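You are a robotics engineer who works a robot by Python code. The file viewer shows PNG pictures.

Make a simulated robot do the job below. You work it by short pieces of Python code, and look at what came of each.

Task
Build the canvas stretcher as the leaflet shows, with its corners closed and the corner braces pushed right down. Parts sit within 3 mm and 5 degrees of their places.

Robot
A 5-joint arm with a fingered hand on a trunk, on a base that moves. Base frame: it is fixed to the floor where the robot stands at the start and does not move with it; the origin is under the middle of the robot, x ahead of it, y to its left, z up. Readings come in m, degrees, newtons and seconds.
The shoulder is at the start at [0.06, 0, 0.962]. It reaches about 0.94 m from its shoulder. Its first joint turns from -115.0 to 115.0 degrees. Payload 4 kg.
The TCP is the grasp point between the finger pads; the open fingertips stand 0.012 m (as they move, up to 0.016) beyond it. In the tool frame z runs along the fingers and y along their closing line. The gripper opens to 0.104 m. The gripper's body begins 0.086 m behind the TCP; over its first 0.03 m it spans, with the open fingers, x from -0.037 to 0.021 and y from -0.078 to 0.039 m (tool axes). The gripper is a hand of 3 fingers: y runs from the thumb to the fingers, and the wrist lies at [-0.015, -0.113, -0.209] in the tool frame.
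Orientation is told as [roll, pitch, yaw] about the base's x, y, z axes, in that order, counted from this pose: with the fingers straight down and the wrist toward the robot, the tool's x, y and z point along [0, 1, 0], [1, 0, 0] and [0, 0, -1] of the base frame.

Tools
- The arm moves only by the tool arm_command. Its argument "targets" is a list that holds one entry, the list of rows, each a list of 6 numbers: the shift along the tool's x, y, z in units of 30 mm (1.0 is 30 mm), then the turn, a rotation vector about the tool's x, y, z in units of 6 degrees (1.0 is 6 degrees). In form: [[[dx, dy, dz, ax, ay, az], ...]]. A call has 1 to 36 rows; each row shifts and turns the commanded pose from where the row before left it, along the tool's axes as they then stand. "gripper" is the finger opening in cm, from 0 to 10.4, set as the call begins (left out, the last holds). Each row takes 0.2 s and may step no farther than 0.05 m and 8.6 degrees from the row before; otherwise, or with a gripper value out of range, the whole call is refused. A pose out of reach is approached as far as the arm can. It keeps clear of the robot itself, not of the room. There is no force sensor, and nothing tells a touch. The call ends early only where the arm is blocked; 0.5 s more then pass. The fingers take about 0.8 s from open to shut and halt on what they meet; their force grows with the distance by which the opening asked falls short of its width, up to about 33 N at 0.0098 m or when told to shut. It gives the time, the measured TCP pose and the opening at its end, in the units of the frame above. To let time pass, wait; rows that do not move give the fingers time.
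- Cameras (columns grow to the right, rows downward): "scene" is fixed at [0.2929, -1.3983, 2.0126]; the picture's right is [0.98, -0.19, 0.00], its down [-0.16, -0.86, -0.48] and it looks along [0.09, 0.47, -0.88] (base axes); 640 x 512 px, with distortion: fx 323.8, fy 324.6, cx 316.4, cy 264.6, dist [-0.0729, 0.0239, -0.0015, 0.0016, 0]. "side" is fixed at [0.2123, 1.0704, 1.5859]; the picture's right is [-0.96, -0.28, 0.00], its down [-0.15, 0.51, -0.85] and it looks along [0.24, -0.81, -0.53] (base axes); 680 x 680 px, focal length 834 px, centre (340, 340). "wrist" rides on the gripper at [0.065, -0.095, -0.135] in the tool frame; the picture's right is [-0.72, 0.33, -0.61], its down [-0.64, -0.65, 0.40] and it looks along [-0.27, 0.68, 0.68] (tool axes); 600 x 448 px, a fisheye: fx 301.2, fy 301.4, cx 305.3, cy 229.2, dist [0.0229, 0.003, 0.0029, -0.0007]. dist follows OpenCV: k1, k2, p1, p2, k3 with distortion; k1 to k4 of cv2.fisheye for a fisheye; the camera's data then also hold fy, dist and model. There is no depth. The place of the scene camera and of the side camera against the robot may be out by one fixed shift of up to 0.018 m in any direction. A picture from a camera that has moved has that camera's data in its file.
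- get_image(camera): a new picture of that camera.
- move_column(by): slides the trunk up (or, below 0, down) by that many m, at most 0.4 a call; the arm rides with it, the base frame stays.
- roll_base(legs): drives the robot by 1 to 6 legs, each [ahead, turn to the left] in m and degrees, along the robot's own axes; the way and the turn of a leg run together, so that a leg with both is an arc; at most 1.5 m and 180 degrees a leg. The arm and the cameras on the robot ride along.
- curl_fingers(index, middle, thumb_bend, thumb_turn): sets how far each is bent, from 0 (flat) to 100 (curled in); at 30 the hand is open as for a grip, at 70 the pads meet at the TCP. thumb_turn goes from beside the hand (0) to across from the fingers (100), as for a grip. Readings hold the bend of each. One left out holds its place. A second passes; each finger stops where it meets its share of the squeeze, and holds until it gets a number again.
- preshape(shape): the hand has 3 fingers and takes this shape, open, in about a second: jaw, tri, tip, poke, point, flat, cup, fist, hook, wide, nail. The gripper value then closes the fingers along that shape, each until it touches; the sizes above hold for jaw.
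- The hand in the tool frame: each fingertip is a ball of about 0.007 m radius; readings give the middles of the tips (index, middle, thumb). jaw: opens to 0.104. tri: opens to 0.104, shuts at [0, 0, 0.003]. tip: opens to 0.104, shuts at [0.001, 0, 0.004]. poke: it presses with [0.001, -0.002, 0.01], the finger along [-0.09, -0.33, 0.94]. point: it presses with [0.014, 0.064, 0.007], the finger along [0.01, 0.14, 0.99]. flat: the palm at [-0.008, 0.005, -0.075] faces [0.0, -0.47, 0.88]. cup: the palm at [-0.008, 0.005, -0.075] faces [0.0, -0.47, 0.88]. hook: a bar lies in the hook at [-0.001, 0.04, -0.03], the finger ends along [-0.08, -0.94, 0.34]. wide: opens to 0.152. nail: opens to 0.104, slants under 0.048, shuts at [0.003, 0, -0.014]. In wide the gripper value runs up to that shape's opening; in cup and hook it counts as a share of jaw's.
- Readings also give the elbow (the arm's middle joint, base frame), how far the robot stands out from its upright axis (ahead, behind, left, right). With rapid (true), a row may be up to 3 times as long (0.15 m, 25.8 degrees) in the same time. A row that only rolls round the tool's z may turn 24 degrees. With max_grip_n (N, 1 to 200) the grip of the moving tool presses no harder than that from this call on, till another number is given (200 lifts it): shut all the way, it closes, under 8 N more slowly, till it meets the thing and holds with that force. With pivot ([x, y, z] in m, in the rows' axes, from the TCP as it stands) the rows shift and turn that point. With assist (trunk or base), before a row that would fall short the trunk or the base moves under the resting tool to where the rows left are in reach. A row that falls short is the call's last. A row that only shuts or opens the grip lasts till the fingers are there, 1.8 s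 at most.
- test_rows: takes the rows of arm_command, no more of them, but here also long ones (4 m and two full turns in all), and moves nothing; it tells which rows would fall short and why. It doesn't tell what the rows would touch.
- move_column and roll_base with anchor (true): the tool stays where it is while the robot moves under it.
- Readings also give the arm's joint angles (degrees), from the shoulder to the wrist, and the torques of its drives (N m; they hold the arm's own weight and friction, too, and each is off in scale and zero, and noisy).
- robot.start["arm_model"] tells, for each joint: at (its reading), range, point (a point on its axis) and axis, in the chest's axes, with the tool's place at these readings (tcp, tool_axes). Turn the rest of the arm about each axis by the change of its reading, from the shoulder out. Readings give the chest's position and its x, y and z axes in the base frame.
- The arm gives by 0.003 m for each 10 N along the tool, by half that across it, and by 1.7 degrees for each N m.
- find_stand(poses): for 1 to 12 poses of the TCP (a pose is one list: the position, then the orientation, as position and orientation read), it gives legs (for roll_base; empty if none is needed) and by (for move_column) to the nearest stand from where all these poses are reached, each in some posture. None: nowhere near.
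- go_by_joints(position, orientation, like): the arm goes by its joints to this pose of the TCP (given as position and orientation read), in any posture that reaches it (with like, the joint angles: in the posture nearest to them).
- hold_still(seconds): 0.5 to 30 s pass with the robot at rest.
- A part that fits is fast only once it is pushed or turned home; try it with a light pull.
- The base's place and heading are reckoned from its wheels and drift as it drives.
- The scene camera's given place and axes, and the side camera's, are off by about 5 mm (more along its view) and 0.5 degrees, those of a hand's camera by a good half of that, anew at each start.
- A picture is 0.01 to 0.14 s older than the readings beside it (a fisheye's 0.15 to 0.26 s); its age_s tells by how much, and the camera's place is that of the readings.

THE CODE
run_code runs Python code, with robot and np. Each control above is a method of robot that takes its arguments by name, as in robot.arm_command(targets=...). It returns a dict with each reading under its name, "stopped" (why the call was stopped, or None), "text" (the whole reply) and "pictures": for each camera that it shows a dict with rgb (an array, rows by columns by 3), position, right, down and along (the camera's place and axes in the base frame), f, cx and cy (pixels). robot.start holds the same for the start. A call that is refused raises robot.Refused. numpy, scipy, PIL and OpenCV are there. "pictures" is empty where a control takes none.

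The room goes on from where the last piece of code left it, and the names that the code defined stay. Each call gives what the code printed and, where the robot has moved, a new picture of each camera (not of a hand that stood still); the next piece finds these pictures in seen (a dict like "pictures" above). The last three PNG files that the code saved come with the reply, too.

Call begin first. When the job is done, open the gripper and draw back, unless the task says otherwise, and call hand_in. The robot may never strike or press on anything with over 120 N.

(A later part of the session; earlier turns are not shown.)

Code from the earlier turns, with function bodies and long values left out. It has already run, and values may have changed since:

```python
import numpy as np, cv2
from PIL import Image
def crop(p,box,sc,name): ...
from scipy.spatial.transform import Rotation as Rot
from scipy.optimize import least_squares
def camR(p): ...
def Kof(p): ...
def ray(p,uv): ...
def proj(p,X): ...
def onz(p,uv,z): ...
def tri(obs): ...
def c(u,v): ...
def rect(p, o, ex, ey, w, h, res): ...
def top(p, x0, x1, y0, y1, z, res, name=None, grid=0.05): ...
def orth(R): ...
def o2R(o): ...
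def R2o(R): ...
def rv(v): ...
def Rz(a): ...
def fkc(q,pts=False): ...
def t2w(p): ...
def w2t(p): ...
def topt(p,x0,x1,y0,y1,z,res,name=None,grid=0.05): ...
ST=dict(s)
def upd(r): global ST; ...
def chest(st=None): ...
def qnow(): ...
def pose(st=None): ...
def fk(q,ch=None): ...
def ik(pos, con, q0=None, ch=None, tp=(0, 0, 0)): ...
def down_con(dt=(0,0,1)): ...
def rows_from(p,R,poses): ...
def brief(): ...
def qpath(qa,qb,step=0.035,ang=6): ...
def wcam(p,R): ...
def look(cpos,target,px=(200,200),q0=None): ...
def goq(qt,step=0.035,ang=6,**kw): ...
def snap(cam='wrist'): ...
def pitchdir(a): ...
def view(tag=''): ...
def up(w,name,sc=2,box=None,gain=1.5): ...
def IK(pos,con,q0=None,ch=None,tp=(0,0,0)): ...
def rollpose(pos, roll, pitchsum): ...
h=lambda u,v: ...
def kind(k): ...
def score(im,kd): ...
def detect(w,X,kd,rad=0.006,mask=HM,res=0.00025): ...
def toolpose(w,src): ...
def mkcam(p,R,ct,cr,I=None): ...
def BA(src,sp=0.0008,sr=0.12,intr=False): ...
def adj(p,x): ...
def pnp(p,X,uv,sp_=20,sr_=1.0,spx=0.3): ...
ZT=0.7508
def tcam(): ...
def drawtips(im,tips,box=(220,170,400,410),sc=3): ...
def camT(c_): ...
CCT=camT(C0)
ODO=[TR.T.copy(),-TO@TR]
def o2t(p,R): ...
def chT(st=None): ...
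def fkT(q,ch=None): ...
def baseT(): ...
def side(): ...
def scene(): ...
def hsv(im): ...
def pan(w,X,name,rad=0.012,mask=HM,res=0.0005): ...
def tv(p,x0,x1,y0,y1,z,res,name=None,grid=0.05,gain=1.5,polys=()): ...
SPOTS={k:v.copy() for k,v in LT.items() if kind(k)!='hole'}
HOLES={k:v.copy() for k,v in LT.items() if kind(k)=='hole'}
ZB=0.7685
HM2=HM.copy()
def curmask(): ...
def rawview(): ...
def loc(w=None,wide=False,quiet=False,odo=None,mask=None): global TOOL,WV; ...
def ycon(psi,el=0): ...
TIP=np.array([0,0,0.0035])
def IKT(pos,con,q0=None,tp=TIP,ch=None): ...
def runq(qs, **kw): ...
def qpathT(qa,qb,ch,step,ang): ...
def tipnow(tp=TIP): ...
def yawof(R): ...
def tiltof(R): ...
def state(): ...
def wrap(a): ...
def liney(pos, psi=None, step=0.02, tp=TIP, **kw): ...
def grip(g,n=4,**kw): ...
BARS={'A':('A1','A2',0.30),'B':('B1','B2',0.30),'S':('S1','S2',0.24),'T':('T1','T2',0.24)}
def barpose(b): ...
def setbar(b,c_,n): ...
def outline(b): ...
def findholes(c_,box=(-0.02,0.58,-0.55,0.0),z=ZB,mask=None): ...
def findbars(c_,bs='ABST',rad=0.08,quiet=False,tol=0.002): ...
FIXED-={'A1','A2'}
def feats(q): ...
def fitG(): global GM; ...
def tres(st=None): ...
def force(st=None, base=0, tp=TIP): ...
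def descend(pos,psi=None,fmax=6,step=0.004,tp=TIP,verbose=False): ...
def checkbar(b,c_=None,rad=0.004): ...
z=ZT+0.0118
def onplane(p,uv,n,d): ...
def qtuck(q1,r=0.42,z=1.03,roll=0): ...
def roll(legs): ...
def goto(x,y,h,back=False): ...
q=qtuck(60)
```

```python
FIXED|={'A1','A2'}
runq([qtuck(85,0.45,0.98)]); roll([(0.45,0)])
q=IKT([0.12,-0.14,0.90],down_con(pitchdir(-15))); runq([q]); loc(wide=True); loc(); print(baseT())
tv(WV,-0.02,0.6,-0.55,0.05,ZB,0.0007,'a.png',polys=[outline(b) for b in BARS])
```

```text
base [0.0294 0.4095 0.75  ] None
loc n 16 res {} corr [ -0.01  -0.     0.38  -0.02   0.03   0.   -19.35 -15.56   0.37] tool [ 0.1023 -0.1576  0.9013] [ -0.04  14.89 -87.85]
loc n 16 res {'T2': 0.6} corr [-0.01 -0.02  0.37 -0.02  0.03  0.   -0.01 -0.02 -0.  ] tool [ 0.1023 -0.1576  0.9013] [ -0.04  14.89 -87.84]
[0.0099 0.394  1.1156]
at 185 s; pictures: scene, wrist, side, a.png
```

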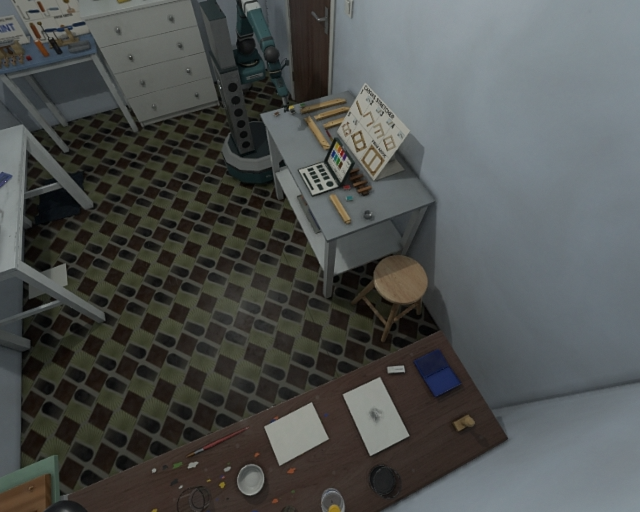

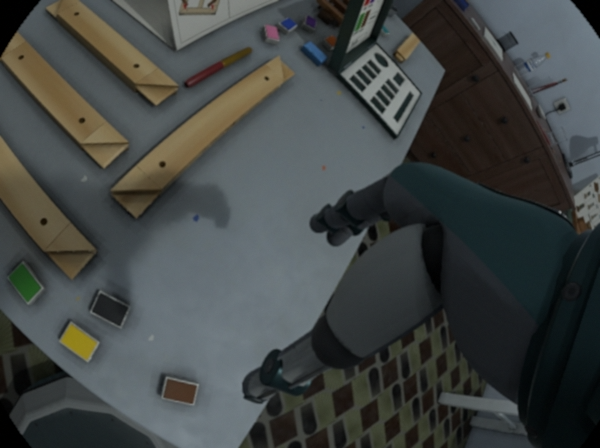

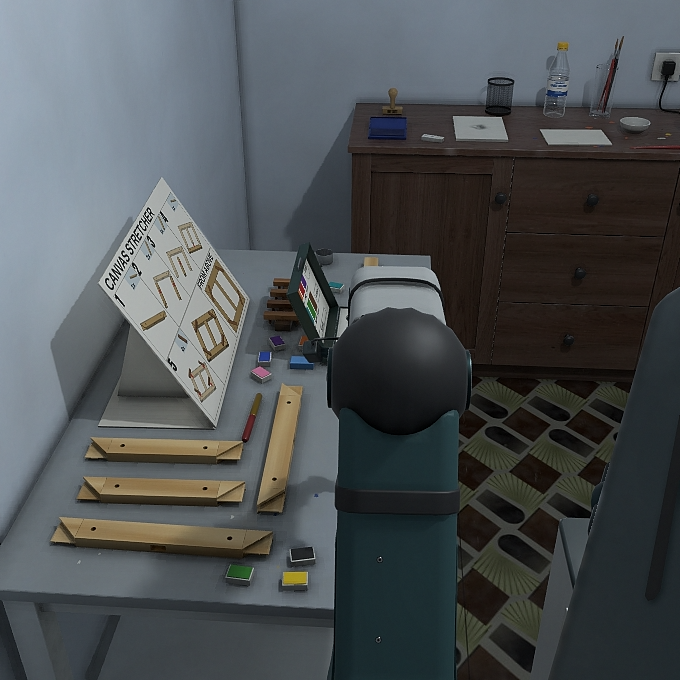

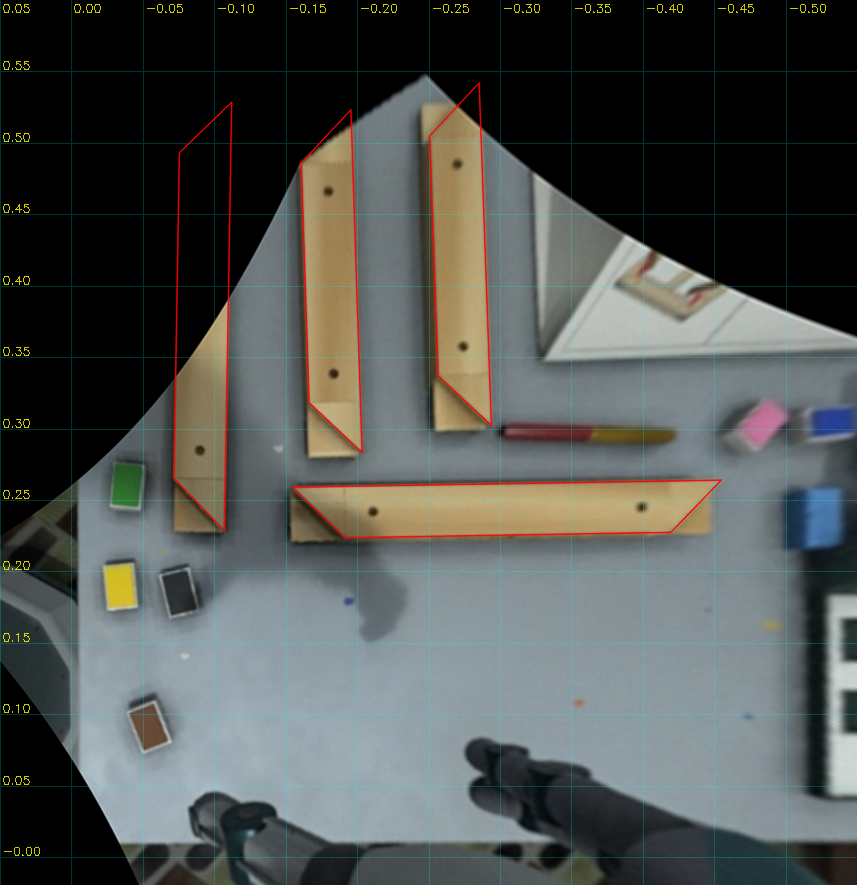

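```python
runq([IKT([0.08,-0.12,0.92],down_con(pitchdir(-5)))])
roll([(0,-1.1),(0.195,0)])
cS,nS=barpose('S'); q=IKT([0.33,-0.16,ZT+0.12],ycon(nS)); runq([q]); loc(wide=True); print(baseT()); findbars(WV)
grip(6.2); liney([cS[0],cS[1],ZT+0.06],nS); liney([cS[0],cS[1],ZT+0.036],nS); loc(); state(); checkbar('S')
```

```text
base [0.206  0.395  0.0156] None
loc n 8 res {'pink': 1.1} corr [-0.   -0.    0.24  0.01  0.06  0.   -6.55 -0.2   0.03] tool [ 0.3243 -0.1589  0.8744] [  2.24   0.19 -88.11]
[0.1993 0.3948 0.0453]
A not found
B c [ 0.379  -0.0913] n -91.06 moved 0.3 len 188.0
S c [ 0.4029 -0.1812] n -88.29 moved 0.2 len 127.9
T c [ 0.422  -0.2714] n -88.16 moved 0.4 len 127.5
loc n 7 res {'blue1': 1.2} corr [ 0.22 -0.01  0.02  0.05  0.11 -0.    0.22 -0.01  0.01] tool [ 0.4034 -0.1801  0.7911] [  7.67   0.21 -88.33]
t 199.1 tip [ 0.4029 -0.1798  0.7879] yaw -88.32 tilt 7.77 el -0.10 q [ 78.2  30.8 106.7   4.9  12.8] w 0.0609 tq [ -0.99 -24.39  -6.77  -0.82  -0.08]
check {'S1': None, 'S2': array([ 0.1, -0.2])}
at 199 s; pictures: scene, wrist, side
```

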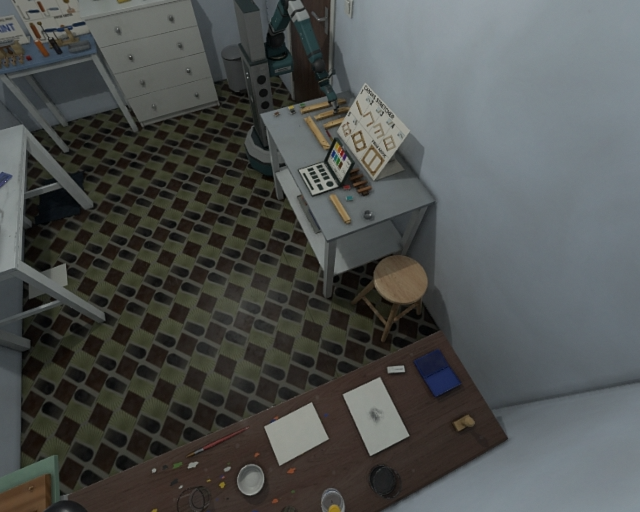

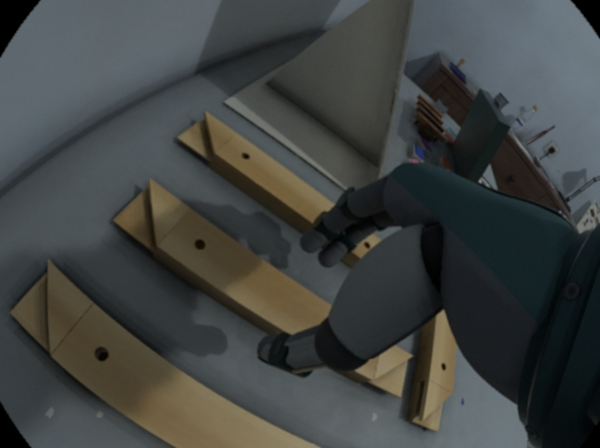

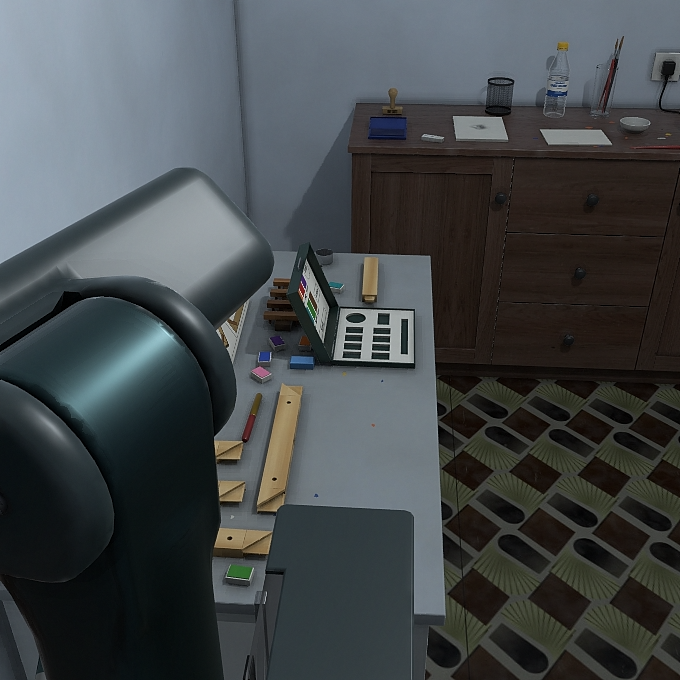

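```python
ok=descend([cS[0],cS[1],ZT+0.0105],nS); loc(); state()
if ok and checkbar('S'):
    FIXED-={'S1','S2'}
    grip(0,6,max_grip_n=15); loc(); state(); print(ST['fingertips'],force()); checkbar('S',rad=0.007)
    Wg=WV; Tg=TOOL
    p,R=fkT(qnow()); upT=R.T@np.array([0,0,-1.]); 
    qs=[IKT(tipnow()+[0,0,dz],down_con(upT)) for dz in(0.005,0.01,0.02,0.04,0.07,0.1)]; runq(qs); loc(); state(); print(force())
    Image.fromarray(np.clip(np.hstack([Wg['rgb'],WV['rgb']])*1.5,0,255).astype(np.uint8)).save('a.png')
```

```text
loc n 5 res {} corr [ 0.26  0.06 -0.22  0.03  0.06  0.04  0.26  0.06  0.02] tool [ 0.4033 -0.1833  0.7654] [  7.52  -0.21 -88.08]
t 204.0 tip [ 0.4032 -0.1833  0.7623] yaw -88.18 tilt 7.64 el 0.23 q [ 78.3  34.1 106.6   1.4  12.5] w 0.0609 tq [ -1.08 -24.86  -6.2   -0.8   -0.05]
check {'S1': None, 'S2': array([ 0.1, -0.1])}
loc n 4 res {} corr [0.12 0.13 0.35 0.03 0.06 0.   0.12 0.13 0.01] tool [ 0.4027 -0.1828  0.7652] [  7.4    0.34 -88.06]
t 207.0 tip [ 0.403  -0.1828  0.7617] yaw -88.10 tilt 7.50 el -0.25 q [ 78.3  34.2 106.3   2.1  12.4] w 0.0309 tq [ -1.14 -24.95  -6.64  -0.89  -0.01]
[[0.0043, 0.0214, 0.0038], [-0.0112, 0.0212, 0.0048], [0.0001, -0.025, 0.003]] [-0.0695 -0.1958 -0.8996]
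check {'S1': array([-1.3,  0.3]), 'S2': array([-0.3, -0.1])}
loc n 5 res {'blue1': 1.7} corr [0.02 0.07 0.74 0.02 0.01 0.01 0.02 0.07 0.  ] tool [ 0.4016 -0.1826  0.8658] [  7.42   0.28 -88.12]
t 209.2 tip [ 0.4019 -0.1824  0.8616] yaw -88.12 tilt 7.44 el -0.24 q [ 78.4  23.8 103.6  15.2  12.3] w 0.0309 tq [ -1.03 -22.75  -7.23  -0.92  -0.04]
[ 0.0782  0.3357 -0.1818]
at 209 s; pictures: scene, wrist, side, a.png
```

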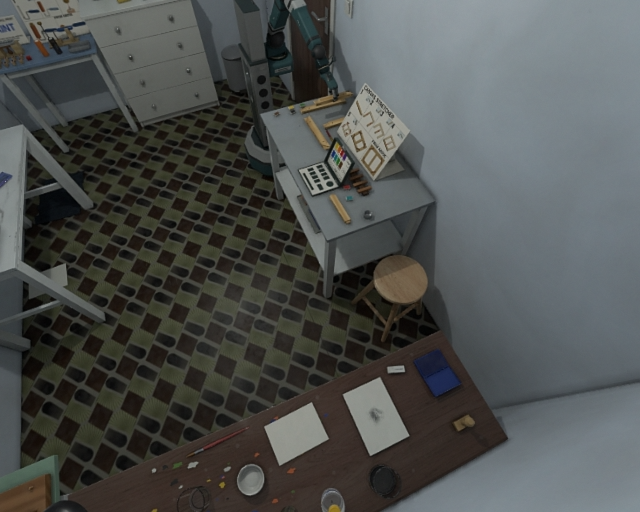

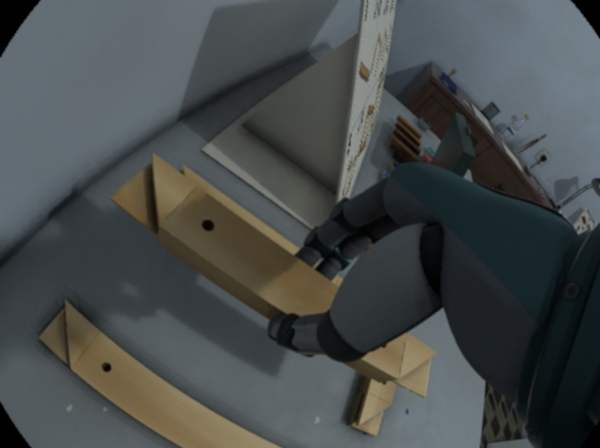

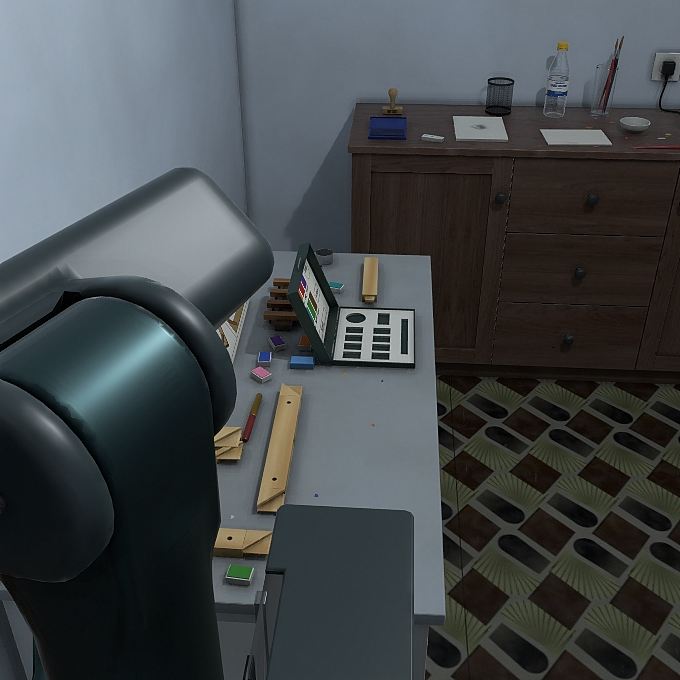

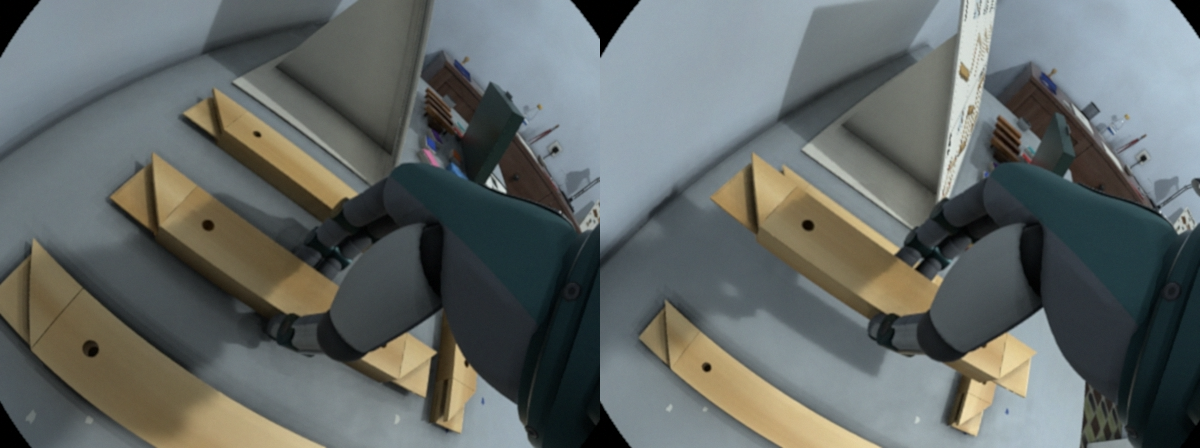

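```python
def inhand(c_,n,T=None):
    p,R=T or TOOL; return R.T@(np.array(c_)-p),R.T@Rz(n)   # part origin and axes in the tool frame
def partpose(H,q=None,ch=None):
    p,R=fkT(qnow() if q is None else q,ch); Rp=R@H[1]; return p+R@H[0],np.degrees(np.arctan2(Rp[1,0],Rp[0,0])),np.degrees(np.arccos(min(1,Rp[2,2])))
def chat(x,y,h,z=None): return np.array([x,y,chT()[0][2] if z is None else z]),Rz(h)
def IKP(H,pos,q0=None,ch=None): return IKT(pos,down_con(-H[1][:,2]),q0,H[0],ch)
def standfor(H,pos,n,q0,z=None):
    # distance to drive along the present heading so that the level part has yaw n at pos
    b=baseT(); d=np.array([np.cos(np.radians(b[2])),np.sin(np.radians(b[2]))])
    def f(x):
        ch=chat(*(b[:2]+x[5]*d),b[2],z); p,R=fk(x[:5],ch); return np.r_[(p+R@H[0]-pos)*10,Rot.from_matrix(R@H[1]@Rz(n).T).as_rotvec()]
    r=least_squares(f,np.r_[q0,0],x_scale=[50]*5+[1]); return r.x[5],r.x[:5],np.abs(r.fun).max()
HS=inhand(cS,nS,Tg); print(HS)
q0=np.array([80,70,30,110,-165])
for Y in(-0.14,-0.15,-0.16): print(Y,standfor(HS,np.array([0.10,Y,ZB]),90.95,q0))
```

```text
(array([ 0.0007, -0.0016, -0.0032]), array([[-0.0005,  0.9917,  0.1288],
       [ 1.    ,  0.0013, -0.006 ],
       [-0.0061,  0.1288, -0.9917]]))
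-0.14 (np.float64(-0.2378687129579419), array([  79.2579,   62.4746,   52.1265,  102.6898, -167.7334]), np.float64(9.686695889854491e-14))
-0.15 (np.float64(-0.23977425634137084), array([  79.2579,   65.1715,   46.8867,  105.2328, -167.7334]), np.float64(4.440892098500626e-15))
-0.16 (np.float64(-0.2416797997252274), array([  79.2579,   68.3353,   40.73  ,  108.2257, -167.7334]), np.float64(5.27039245579175e-10))
at 209 s; pictures: none, as the robot has not moved
```

```python
runq([IKP(HS,[0.37,-0.10,0.93])])
d,qp,e=standfor(HS,np.array([0.09,-0.15,ZB]),90.95,q0); roll([(d,0)])
loc(wide=True,mask=HM2)
qa=qnow(); q1=rollpose(o2t(np.zeros(3),np.eye(3))[1].T@(np.array([0.10,-0.10,0.93])-ODO[1]),12,180); q2=q1.copy(); q2[4]=-167.7
q3=IKP(HS,[0.09,-0.14,0.85],qp)
for q in(q1,q2,q3): print(q,partpose(HS,q))
runq([q1,q2,q3]); loc(wide=True); state(); print(partpose(HS))
```

```text
base [-0.0567  0.3954  0.0453] None
loc n 13 res {'blue1': 1.2} corr [ 0.   -0.   -0.23  0.07  0.06 -0.    7.23 -0.04 -0.04] tool [ 0.1179 -0.1017  0.9279] [  7.48   0.3  -90.11]
[81.8608 26.6801 82.81   70.5099 12.    ] (array([ 0.1007, -0.1008,  0.9335]), np.float64(-94.18961442623869), np.float64(37.29267644244302))
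[  81.8608   26.6801   82.81     70.5099 -167.7   ] (array([ 0.0639, -0.1673,  0.9335]), np.float64(85.51201464800137), np.float64(37.285460128532044))
[  78.7158   56.7888   49.5196  110.9772 -167.7307] (array([ 0.09, -0.14,  0.85]), np.float64(91.1484618920368), np.float64(1.2074182697257333e-06))
loc n 4 res {} corr [-0.   -0.    0.21 -0.   -0.02  0.   -0.5  -0.13  0.03] tool [ 0.0902 -0.1372  0.8469] [ 7.46  0.14 91.26]
t 222.9 tip [ 0.0896 -0.138   0.8442] yaw 91.24 tilt 7.45 el -0.13 q [  78.7   56.8   49.4  111.3 -167.7] w 0.0309 tq [ -1.04 -31.44  -6.71   0.61  -0.04]
(array([ 0.0898, -0.1395,  0.851 ]), np.float64(91.16866733302393), np.float64(0.2206142885252519))
at 223 s; pictures: scene, wrist, side
```

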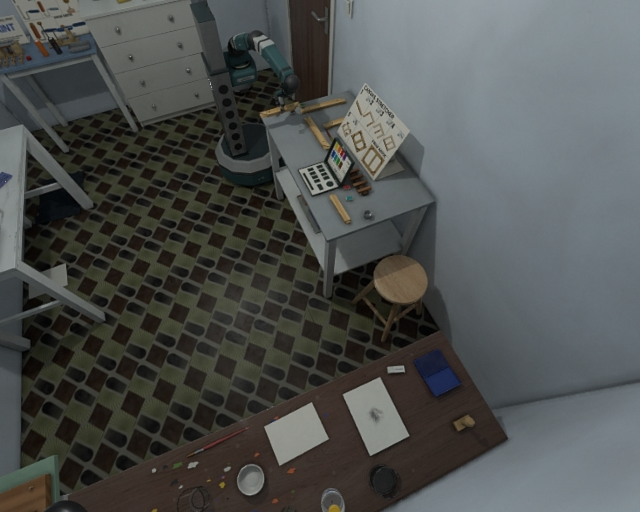

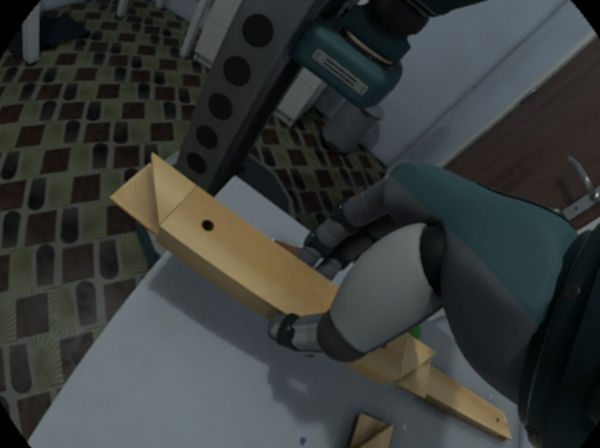

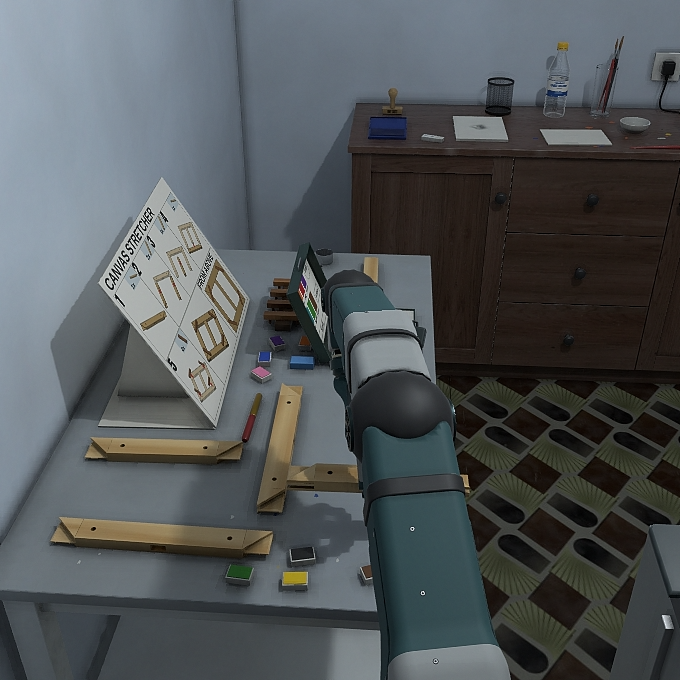

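```python
def lineP(H,pos,step=0.02,**kw):
    a=partpose(H)[0]; pos=np.array(pos,float); n=max(1,int(np.ceil(np.linalg.norm(pos-a)/step))); q=qnow(); qs=[]
    for i in range(1,n+1):
        q=IKP(H,a+(pos-a)*i/n,q); qs.append(q)
    return runq(qs,**kw)
def setdown(H,xy,z,fmax=2.5,step=0.0015,extra=0.002):
    lineP(H,[xy[0],xy[1],z+0.012]); lineP(H,[xy[0],xy[1],z+0.005],step=0.004); f0=force()
    for zz in np.arange(z+0.005-step,z-extra-1e-6,-step):
        lineP(H,[xy[0],xy[1],zz]); f=force()-f0; print(partpose(H)[0],f.round(1))
        if f[2]>fmax: return True
    return False
setdown(HS,(0.09,-0.15),ZB); loc(); state()
grip(5.4); p,R=fkT(qnow()); cc=down_con(R.T@np.array([0,0,-1.]))
runq([IKT(tipnow()+[0,0,dz],cc) for dz in(0.01,0.02,0.03,0.05,0.07)]); grip(10.4)
q1=rollpose(ODO[0].T@(np.array([0.10,-0.14,0.88])-ODO[1]),-167,185); q2=q1.copy(); q2[4]=10
q3=IKT([0.11,-0.2,0.86],ycon(-89),[80,30,100,10,10]); runq([q1,q2,q3]); setbar('S',(0.09,-0.15),91); loc(); findbars(WV)
```

```text
[ 0.0897 -0.1498  0.7725] [ 0.2 -0.1  0.1]
[ 0.0908 -0.15    0.7698] [ 0.4 -0.   0.3]
[ 0.0899 -0.1501  0.7695] [ 0.6 -0.4  0.4]
[ 0.0902 -0.1501  0.7692] [0.6 0.2 3.3]
loc n 2 res {} corr [ 0.    0.16  0.22  0.   -0.02  0.02  0.    0.16  0.01] tool [ 0.0899 -0.1482  0.7651] [ 7.25  0.09 91.37]
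t 227.8 tip [ 0.09   -0.1489  0.7622] yaw 91.36 tilt 7.20 el -0.20 q [  78.9   65.1   47.1  105.2 -168.1] w 0.0311 tq [ -0.9  -30.11  -6.62   0.24  -0.12]
loc n 11 res {'blue1': 2.6, 'T1': 0.7} corr [ 0.02 -0.05 -0.34 -0.    0.04 -0.01  0.02 -0.05 -0.  ] tool [ 0.1092 -0.198   0.861 ] [  4.98   0.06 -89.03]
A c [ 0.2437 -0.305 ] n 0.93 moved 0.2 len 187.7
B not found
S c [ 0.0897 -0.1496] n 90.78 moved 0.8 len 128.2
T not found
at 247 s; pictures: scene, wrist, side
```

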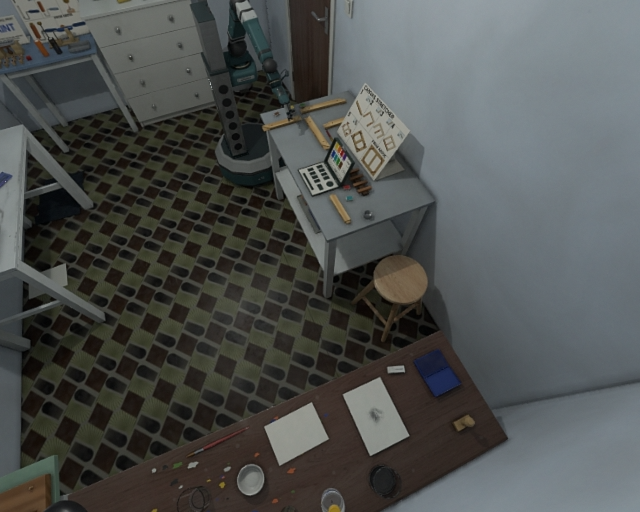

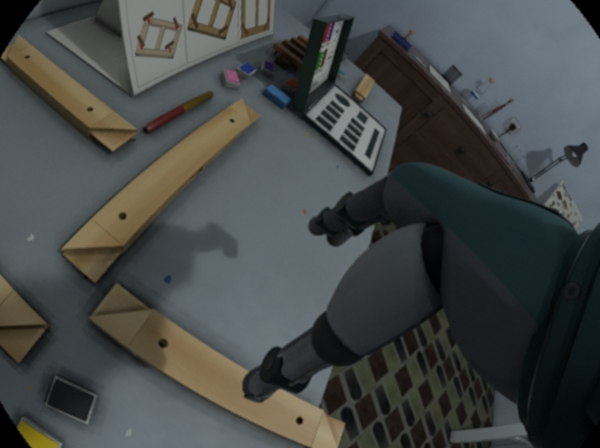

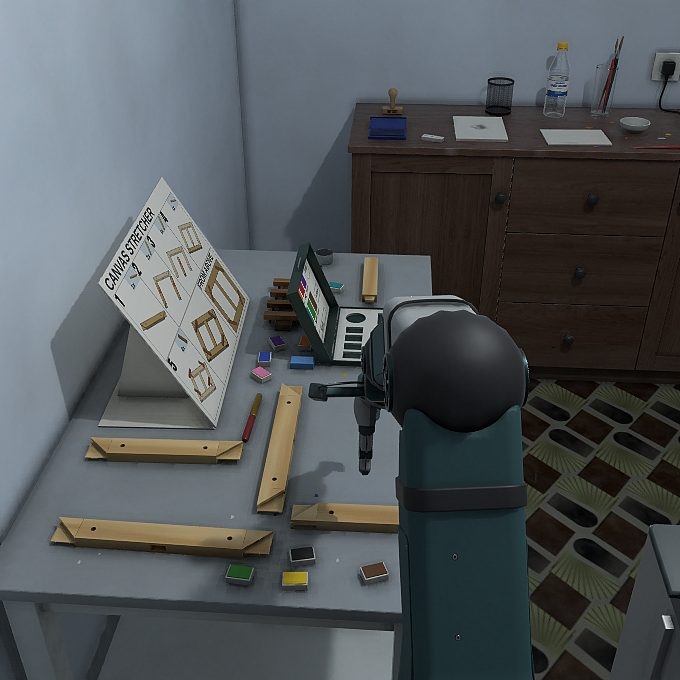

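```python
SPOTS0=dict(SPOTS); SPOTS.pop('blue1')
OFFS={'S':((-0.102,0.132),90),'T':((-0.102,-0.132),-90),'B':((-0.204,0),180),'C':((-0.102,0),0)}
def target(b,d=(0,0)):
    cA,nA=barpose('A'); o,a=OFFS[b]; return cA+Rz(nA)@np.array([o[0]+d[0],o[1]+d[1],0]),wrap(nA+a)
def relerr(b):
    cA,nA=barpose('A'); c2,n=barpose(b); ct,nt=target(b); e=Rz(nA).T@(c2-ct)
    print(b,'rel to A: dx %.1f dy %.1f mm, yaw %.2f'%(e[0]*1e3,e[1]*1e3,wrap(n-nt)),'| A',cA[:2].round(4),round(nA,2)); return e[:2],wrap(n-nt)
def track(bs,c_=None,rad=0.006,z=None):
    # update holes that are seen near their last places
    c_=c_ or WV; out={}
    for b in bs:
        ks=BARS[b][:2]; new={}
        for k in ks:
            uv=detect(c_,HOLES[k],'hole',rad=rad,mask=None)
            if uv is not None: new[k]=onz(c_,uv,ZB)[0]
        if len(new)==2:
            L=np.linalg.norm(new[ks[0]]-new[ks[1]])
            if abs(L-BARS[b][2]+0.112)>0.001: print('LEN',b,L)
            HOLES.update(new)
        elif len(new)==1:
            k=list(new)[0]; d=new[k]-HOLES[k]
            for kk in ks: HOLES[kk]=HOLES[kk]+d
        out[b]=list(new)
    return out
def shiftbar(b,d,dn=0):
    c2,n=barpose(b); setbar(b,c2+np.r_[d[:2],0],n+dn)
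cS,nS=barpose('S'); gp=cS+Rz(nS-90)@np.array([0.014,0,0]); psi=nS-180
grip(6.0); liney([gp[0],gp[1],ZT+0.06],psi); liney([gp[0],gp[1],ZT+0.035],psi); loc(); state()
if checkbar('S'):
    ok=descend([gp[0],gp[1],ZT+0.0105],psi); loc(); state()
    if ok and checkbar('S'):
        grip(0,6,max_grip_n=8); loc(); print(track('SA')); relerr('S')
```

```text
loc n 9 res {'white2': 0.6, 'T1': 0.8} corr [ 0.25  0.1   0.06 -0.02  0.05  0.01  0.25  0.1   0.01] tool [ 0.1034 -0.1478  0.7896] [  5.43  -0.1  -89.53]
t 251.9 tip [ 0.1028 -0.1485  0.7862] yaw -89.54 tilt 5.46 el 0.06 q [ 82.1  26.  115.5   1.1   9. ] w 0.0605 tq [ -1.22 -22.06  -6.47  -0.79  -0.02]
check {'S1': array([-0.2, -0.5]), 'S2': array([-3.1, -1.6])}
loc n 9 res {'white2': 0.6, 'blue3': 0.7, 'T1': 0.8} corr [ 0.28 -0.02 -0.12  0.    0.03  0.04  0.28 -0.02  0.02] tool [ 0.103  -0.149   0.7639] [  5.11  -0.07 -89.13]
t 256.7 tip [ 0.1026 -0.1497  0.7611] yaw -89.15 tilt 5.15 el 0.09 q [ 82.1  29.3 115.5  -2.2   8.5] w 0.0605 tq [ -0.79 -22.41  -6.18  -0.76  -0.05]
check {'S1': array([-0.3, -0.5]), 'S2': None}
loc n 9 res {'T1': 0.7} corr [ 0.29 -0.11  0.19 -0.03  0.04  0.03  0.29 -0.11  0.01] tool [ 0.103  -0.1491  0.7638] [  5.1   -0.07 -89.1 ]
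{'S': ['S1', 'S2'], 'A': ['A1', 'A2']}
S rel to A: dx -49.9 dy 28.0 mm, yaw 0.07 | A [ 0.2437 -0.305 ] 0.95
at 260 s; pictures: scene, wrist, side
```

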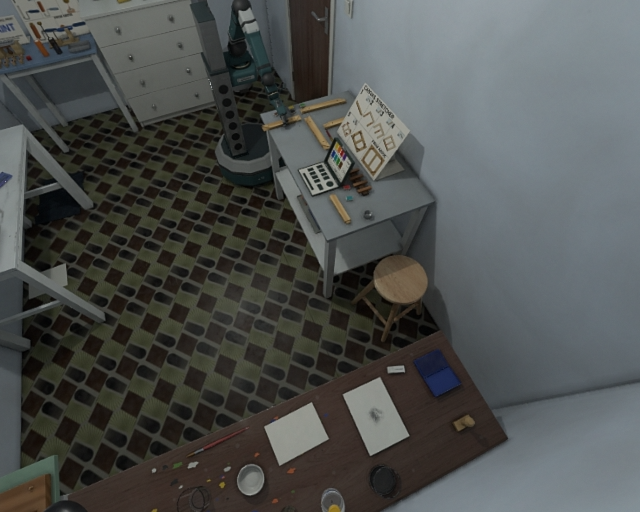

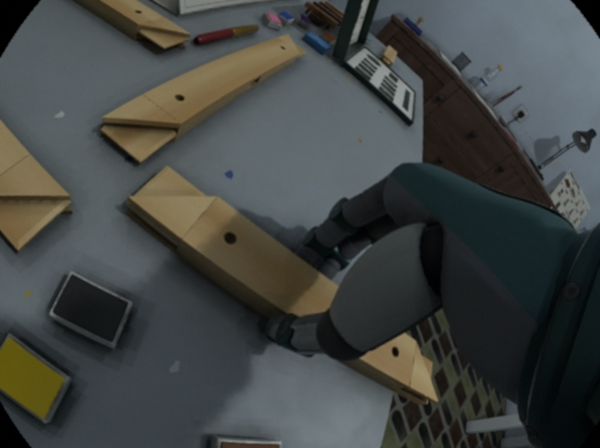

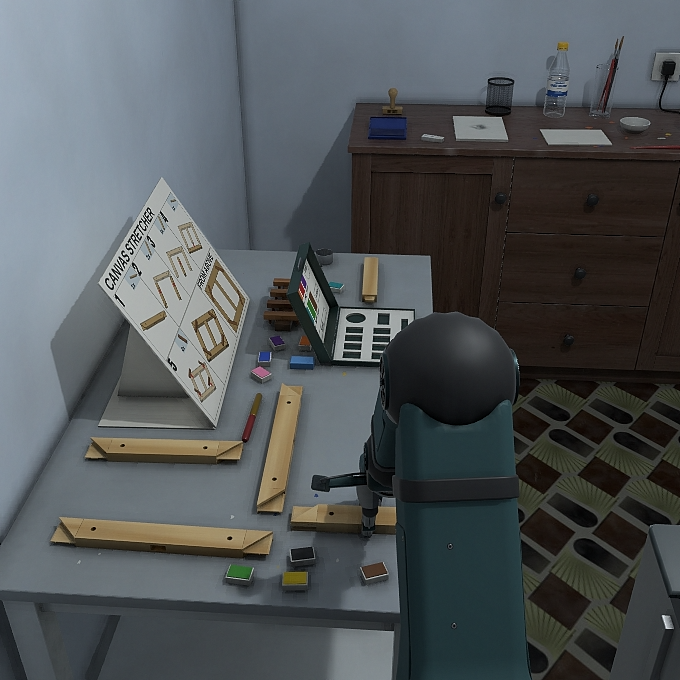

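```python
def rel(d,dpsi=0,step=0.004,tp=TIP,**kw):
    p,R=fkT(qnow()); a=p+R@tp; y0=yawof(R); e0=np.degrees(np.arcsin(R[2,1])); d=np.r_[d,0][:3]
    n=max(1,int(np.ceil(max(np.linalg.norm(d)/step,abs(dpsi)/(step*200))))); q=qnow(); qs=[]
    for i in range(1,n+1):
        q=IKT(a+d*i/n,ycon(y0+dpsi*i/n,e0),q,tp); qs.append(q)
    return runq(qs,**kw)
def slide(b,d,others='A',yawgain=1.0,step=0.004):
    # bring the held bar b to its place + offset d (frame axes)
    ct,nt=target(b,d); c2,n=barpose(b); dn=wrap(nt-n)*yawgain; g=tipnow(); g[2]=ZB
    g2=ct+Rz(dn)@(g-c2); rel((g2-g)[:2],dn,step); setbar(b,ct,n+dn); f=force()
    loc(quiet=True); t=track(b+others,rad=0.007); print(t,'F',f.round(1),'z %.4f'%tipnow()[2]); return relerr(b)
FIXED-={'A1','A2'}
slide('S',(-0.042,0.001)); slide('S',(-0.039,0.001))
up(WV,'a.png',6,(80,70,260,230),1.6)
```

```text
{'S': ['S1', 'S2'], 'A': ['A1', 'A2']} F [ 0.1 -0.6 -1.1] z 0.7609
S rel to A: dx -41.6 dy 1.3 mm, yaw -0.34 | A [ 0.2439 -0.3049] 1.0
{'S': ['S1', 'S2'], 'A': ['A1', 'A2']} F [-0.8 -0.1  0.1] z 0.7606
S rel to A: dx -39.4 dy 0.4 mm, yaw 0.04 | A [ 0.2437 -0.3048] 0.98
at 263 s; pictures: scene, wrist, side, a.png
```

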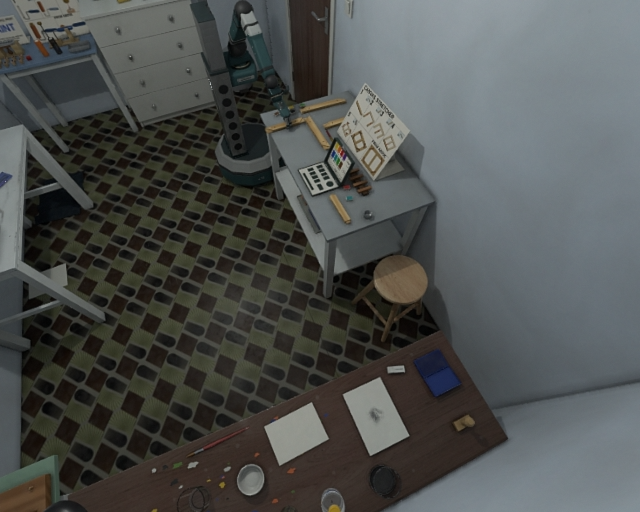

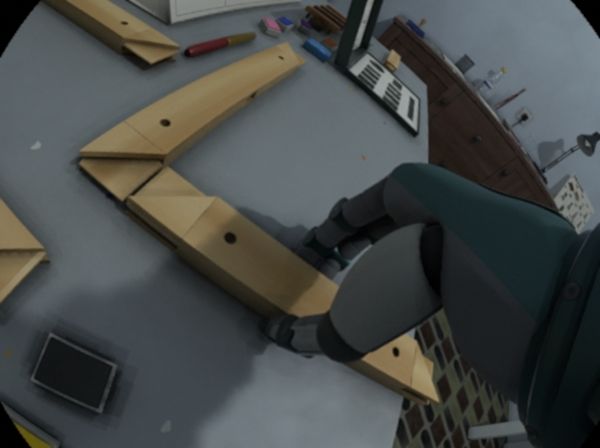

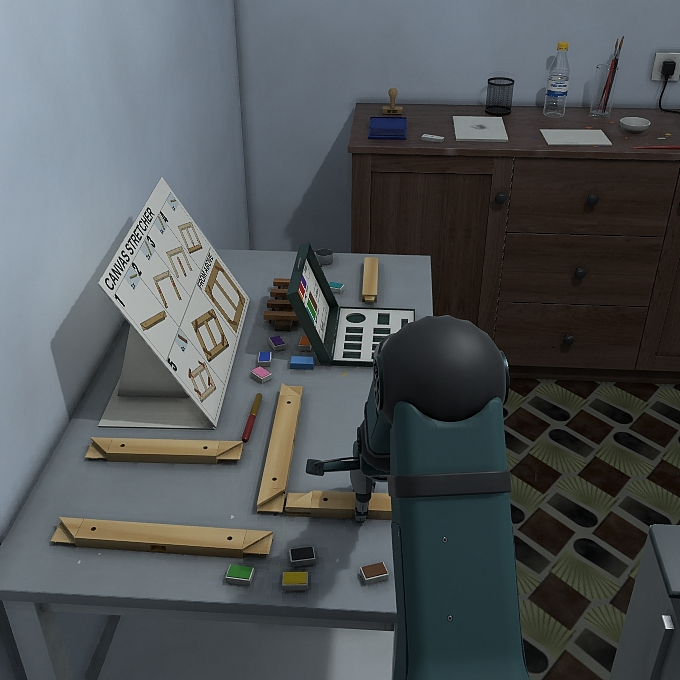

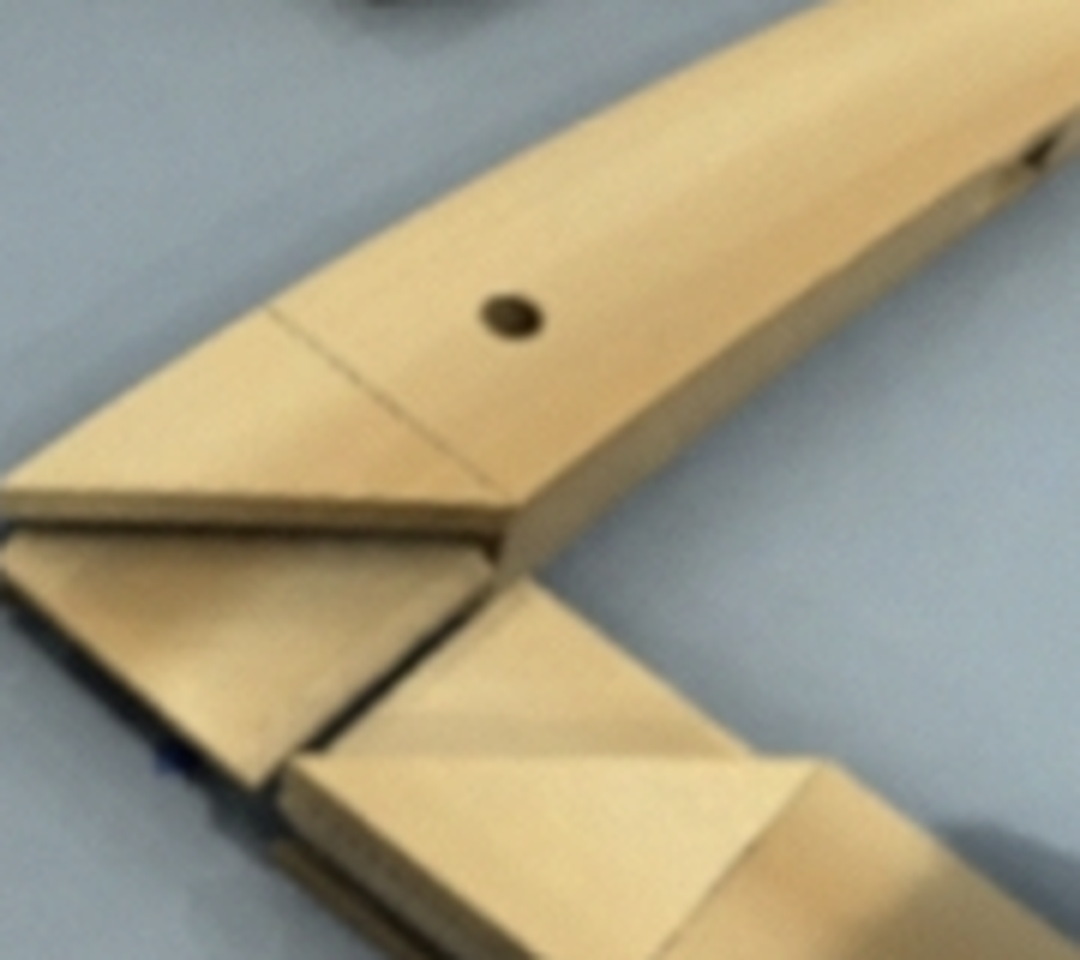

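```python
rel([0,0,-0.0004])
for dx in(-0.037,-0.034,-0.031,-0.027):
    a0=HOLES['A1'].copy(); slide('S',(dx,0.0012),step=0.002)
    if np.linalg.norm(HOLES['A1']-a0)>0.0012: print('A moved',HOLES['A1']-a0); break
up(WV,'a.png',6,(80,70,260,230),1.6)
```

```text
{'S': ['S1', 'S2'], 'A': ['A1', 'A2']} F [-1.  -0.8 -0.3] z 0.7611
S rel to A: dx -37.9 dy 1.0 mm, yaw 0.41 | A [ 0.2437 -0.3049] 0.93
{'S': ['S1', 'S2'], 'A': ['A1', 'A2']} F [-0.3 -0.9 -0.7] z 0.7605
S rel to A: dx -33.2 dy 1.0 mm, yaw -0.01 | A [ 0.2436 -0.305 ] 0.97
{'S': ['S1', 'S2'], 'A': ['A1', 'A2']} F [-0.9 -0.7  1. ] z 0.7609
S rel to A: dx -31.6 dy 2.4 mm, yaw 0.09 | A [ 0.2435 -0.305 ] 0.95
{'S': ['S1', 'S2'], 'A': ['A1', 'A2']} F [-0.9 -1.  -0.3] z 0.7615
S rel to A: dx -29.1 dy -0.9 mm, yaw 1.01 | A [ 0.2445 -0.3052] 0.32
A moved [ 0.002 -0.     0.   ]
at 269 s; pictures: scene, wrist, side, a.png
```

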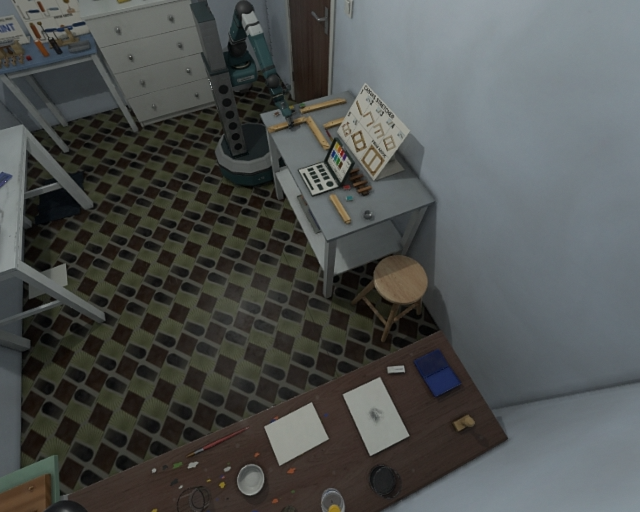

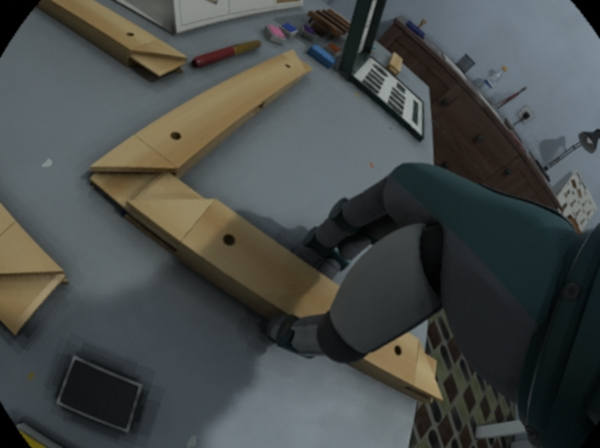

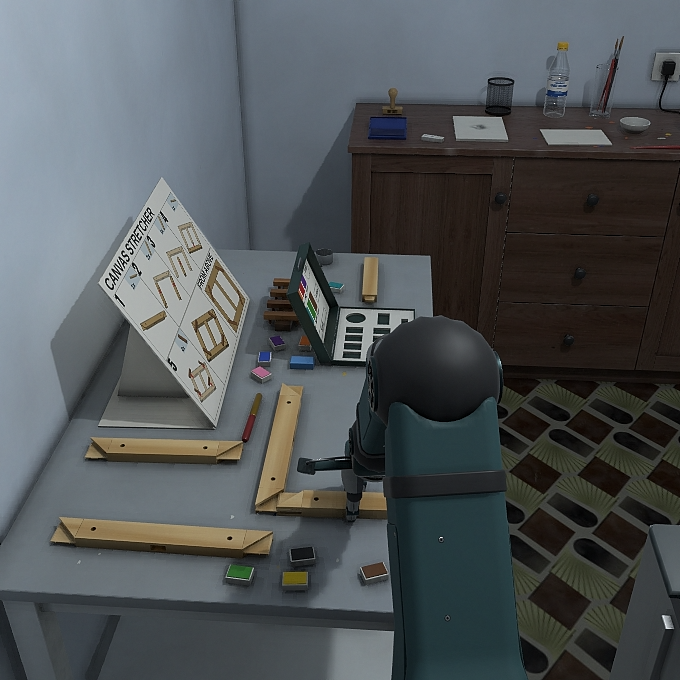

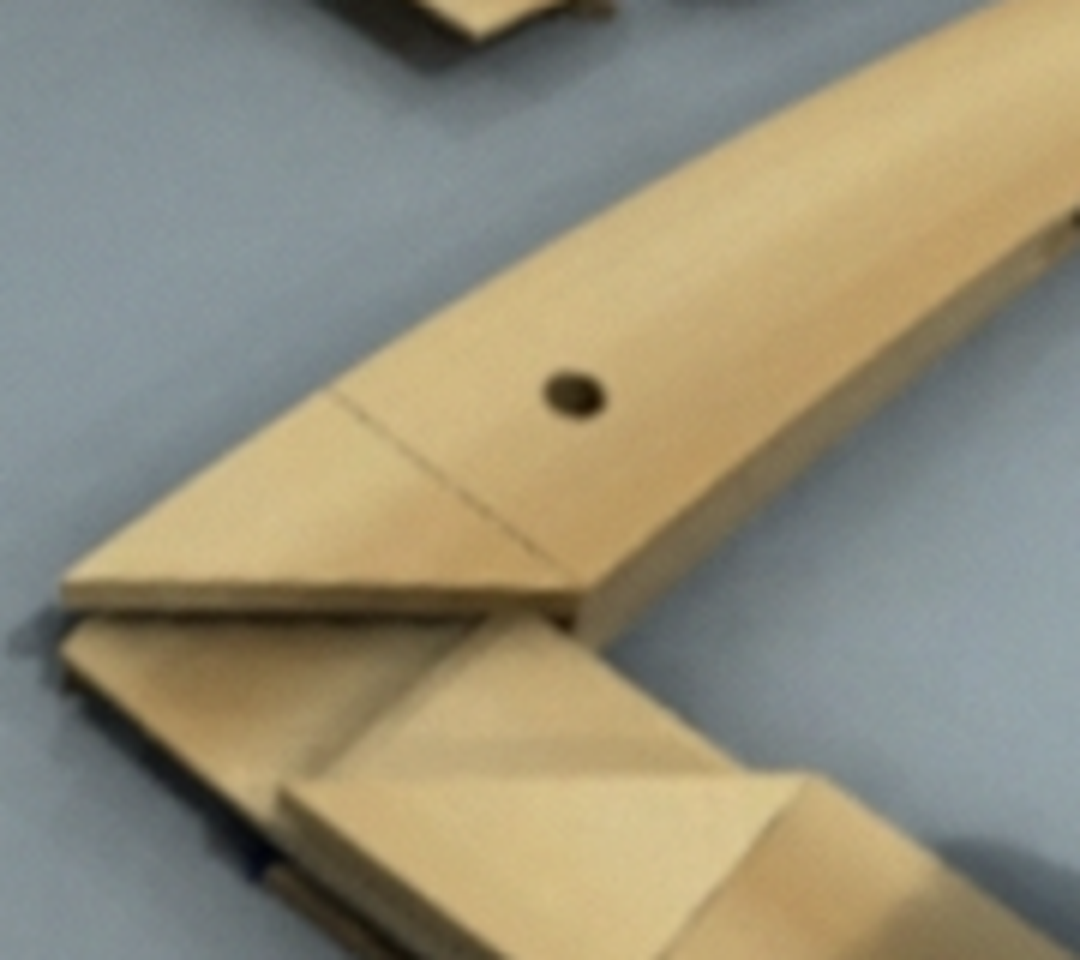

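```python
grip(5.4); rel([0,0,0.03],step=0.01); rel([0.03,-0.02,0.03],step=0.02); grip(10.4); loc(); findbars(WV,'AS'); relerr('S')
upd(robot.preshape(shape='tip')); grip(1.2); print(ST['fingertips'])
tv(WV,0.15,0.29,-0.24,-0.10,ZB,0.00016,'a.png',polys=[outline(b) for b in 'AS'],grid=0)
crop(side(),(240,470,340,540),10,'b.png')
```

```text
loc n 7 res {'blue2': 0.9} corr [ 0.26  0.14 -0.37 -0.01 -0.02  0.    0.26  0.14  0.01] tool [ 0.1583 -0.1937  0.8227] [  8.52   0.21 -89.2 ]
A c [ 0.2447 -0.3048] n 0.40 moved 0.6 len 187.9
S c [ 0.1131 -0.1738] n 91.52 moved 1.3 len 127.7
S rel to A: dx -28.7 dy -0.0 mm, yaw 1.12 | A [ 0.2447 -0.3048] 0.4
[[0.0012, 0.0134, 0.0033], [-0.0092, -0.004, -0.0471], [-0.0002, -0.0131, 0.0023]]
at 282 s; pictures: scene, wrist, side, a.png, b.png
```

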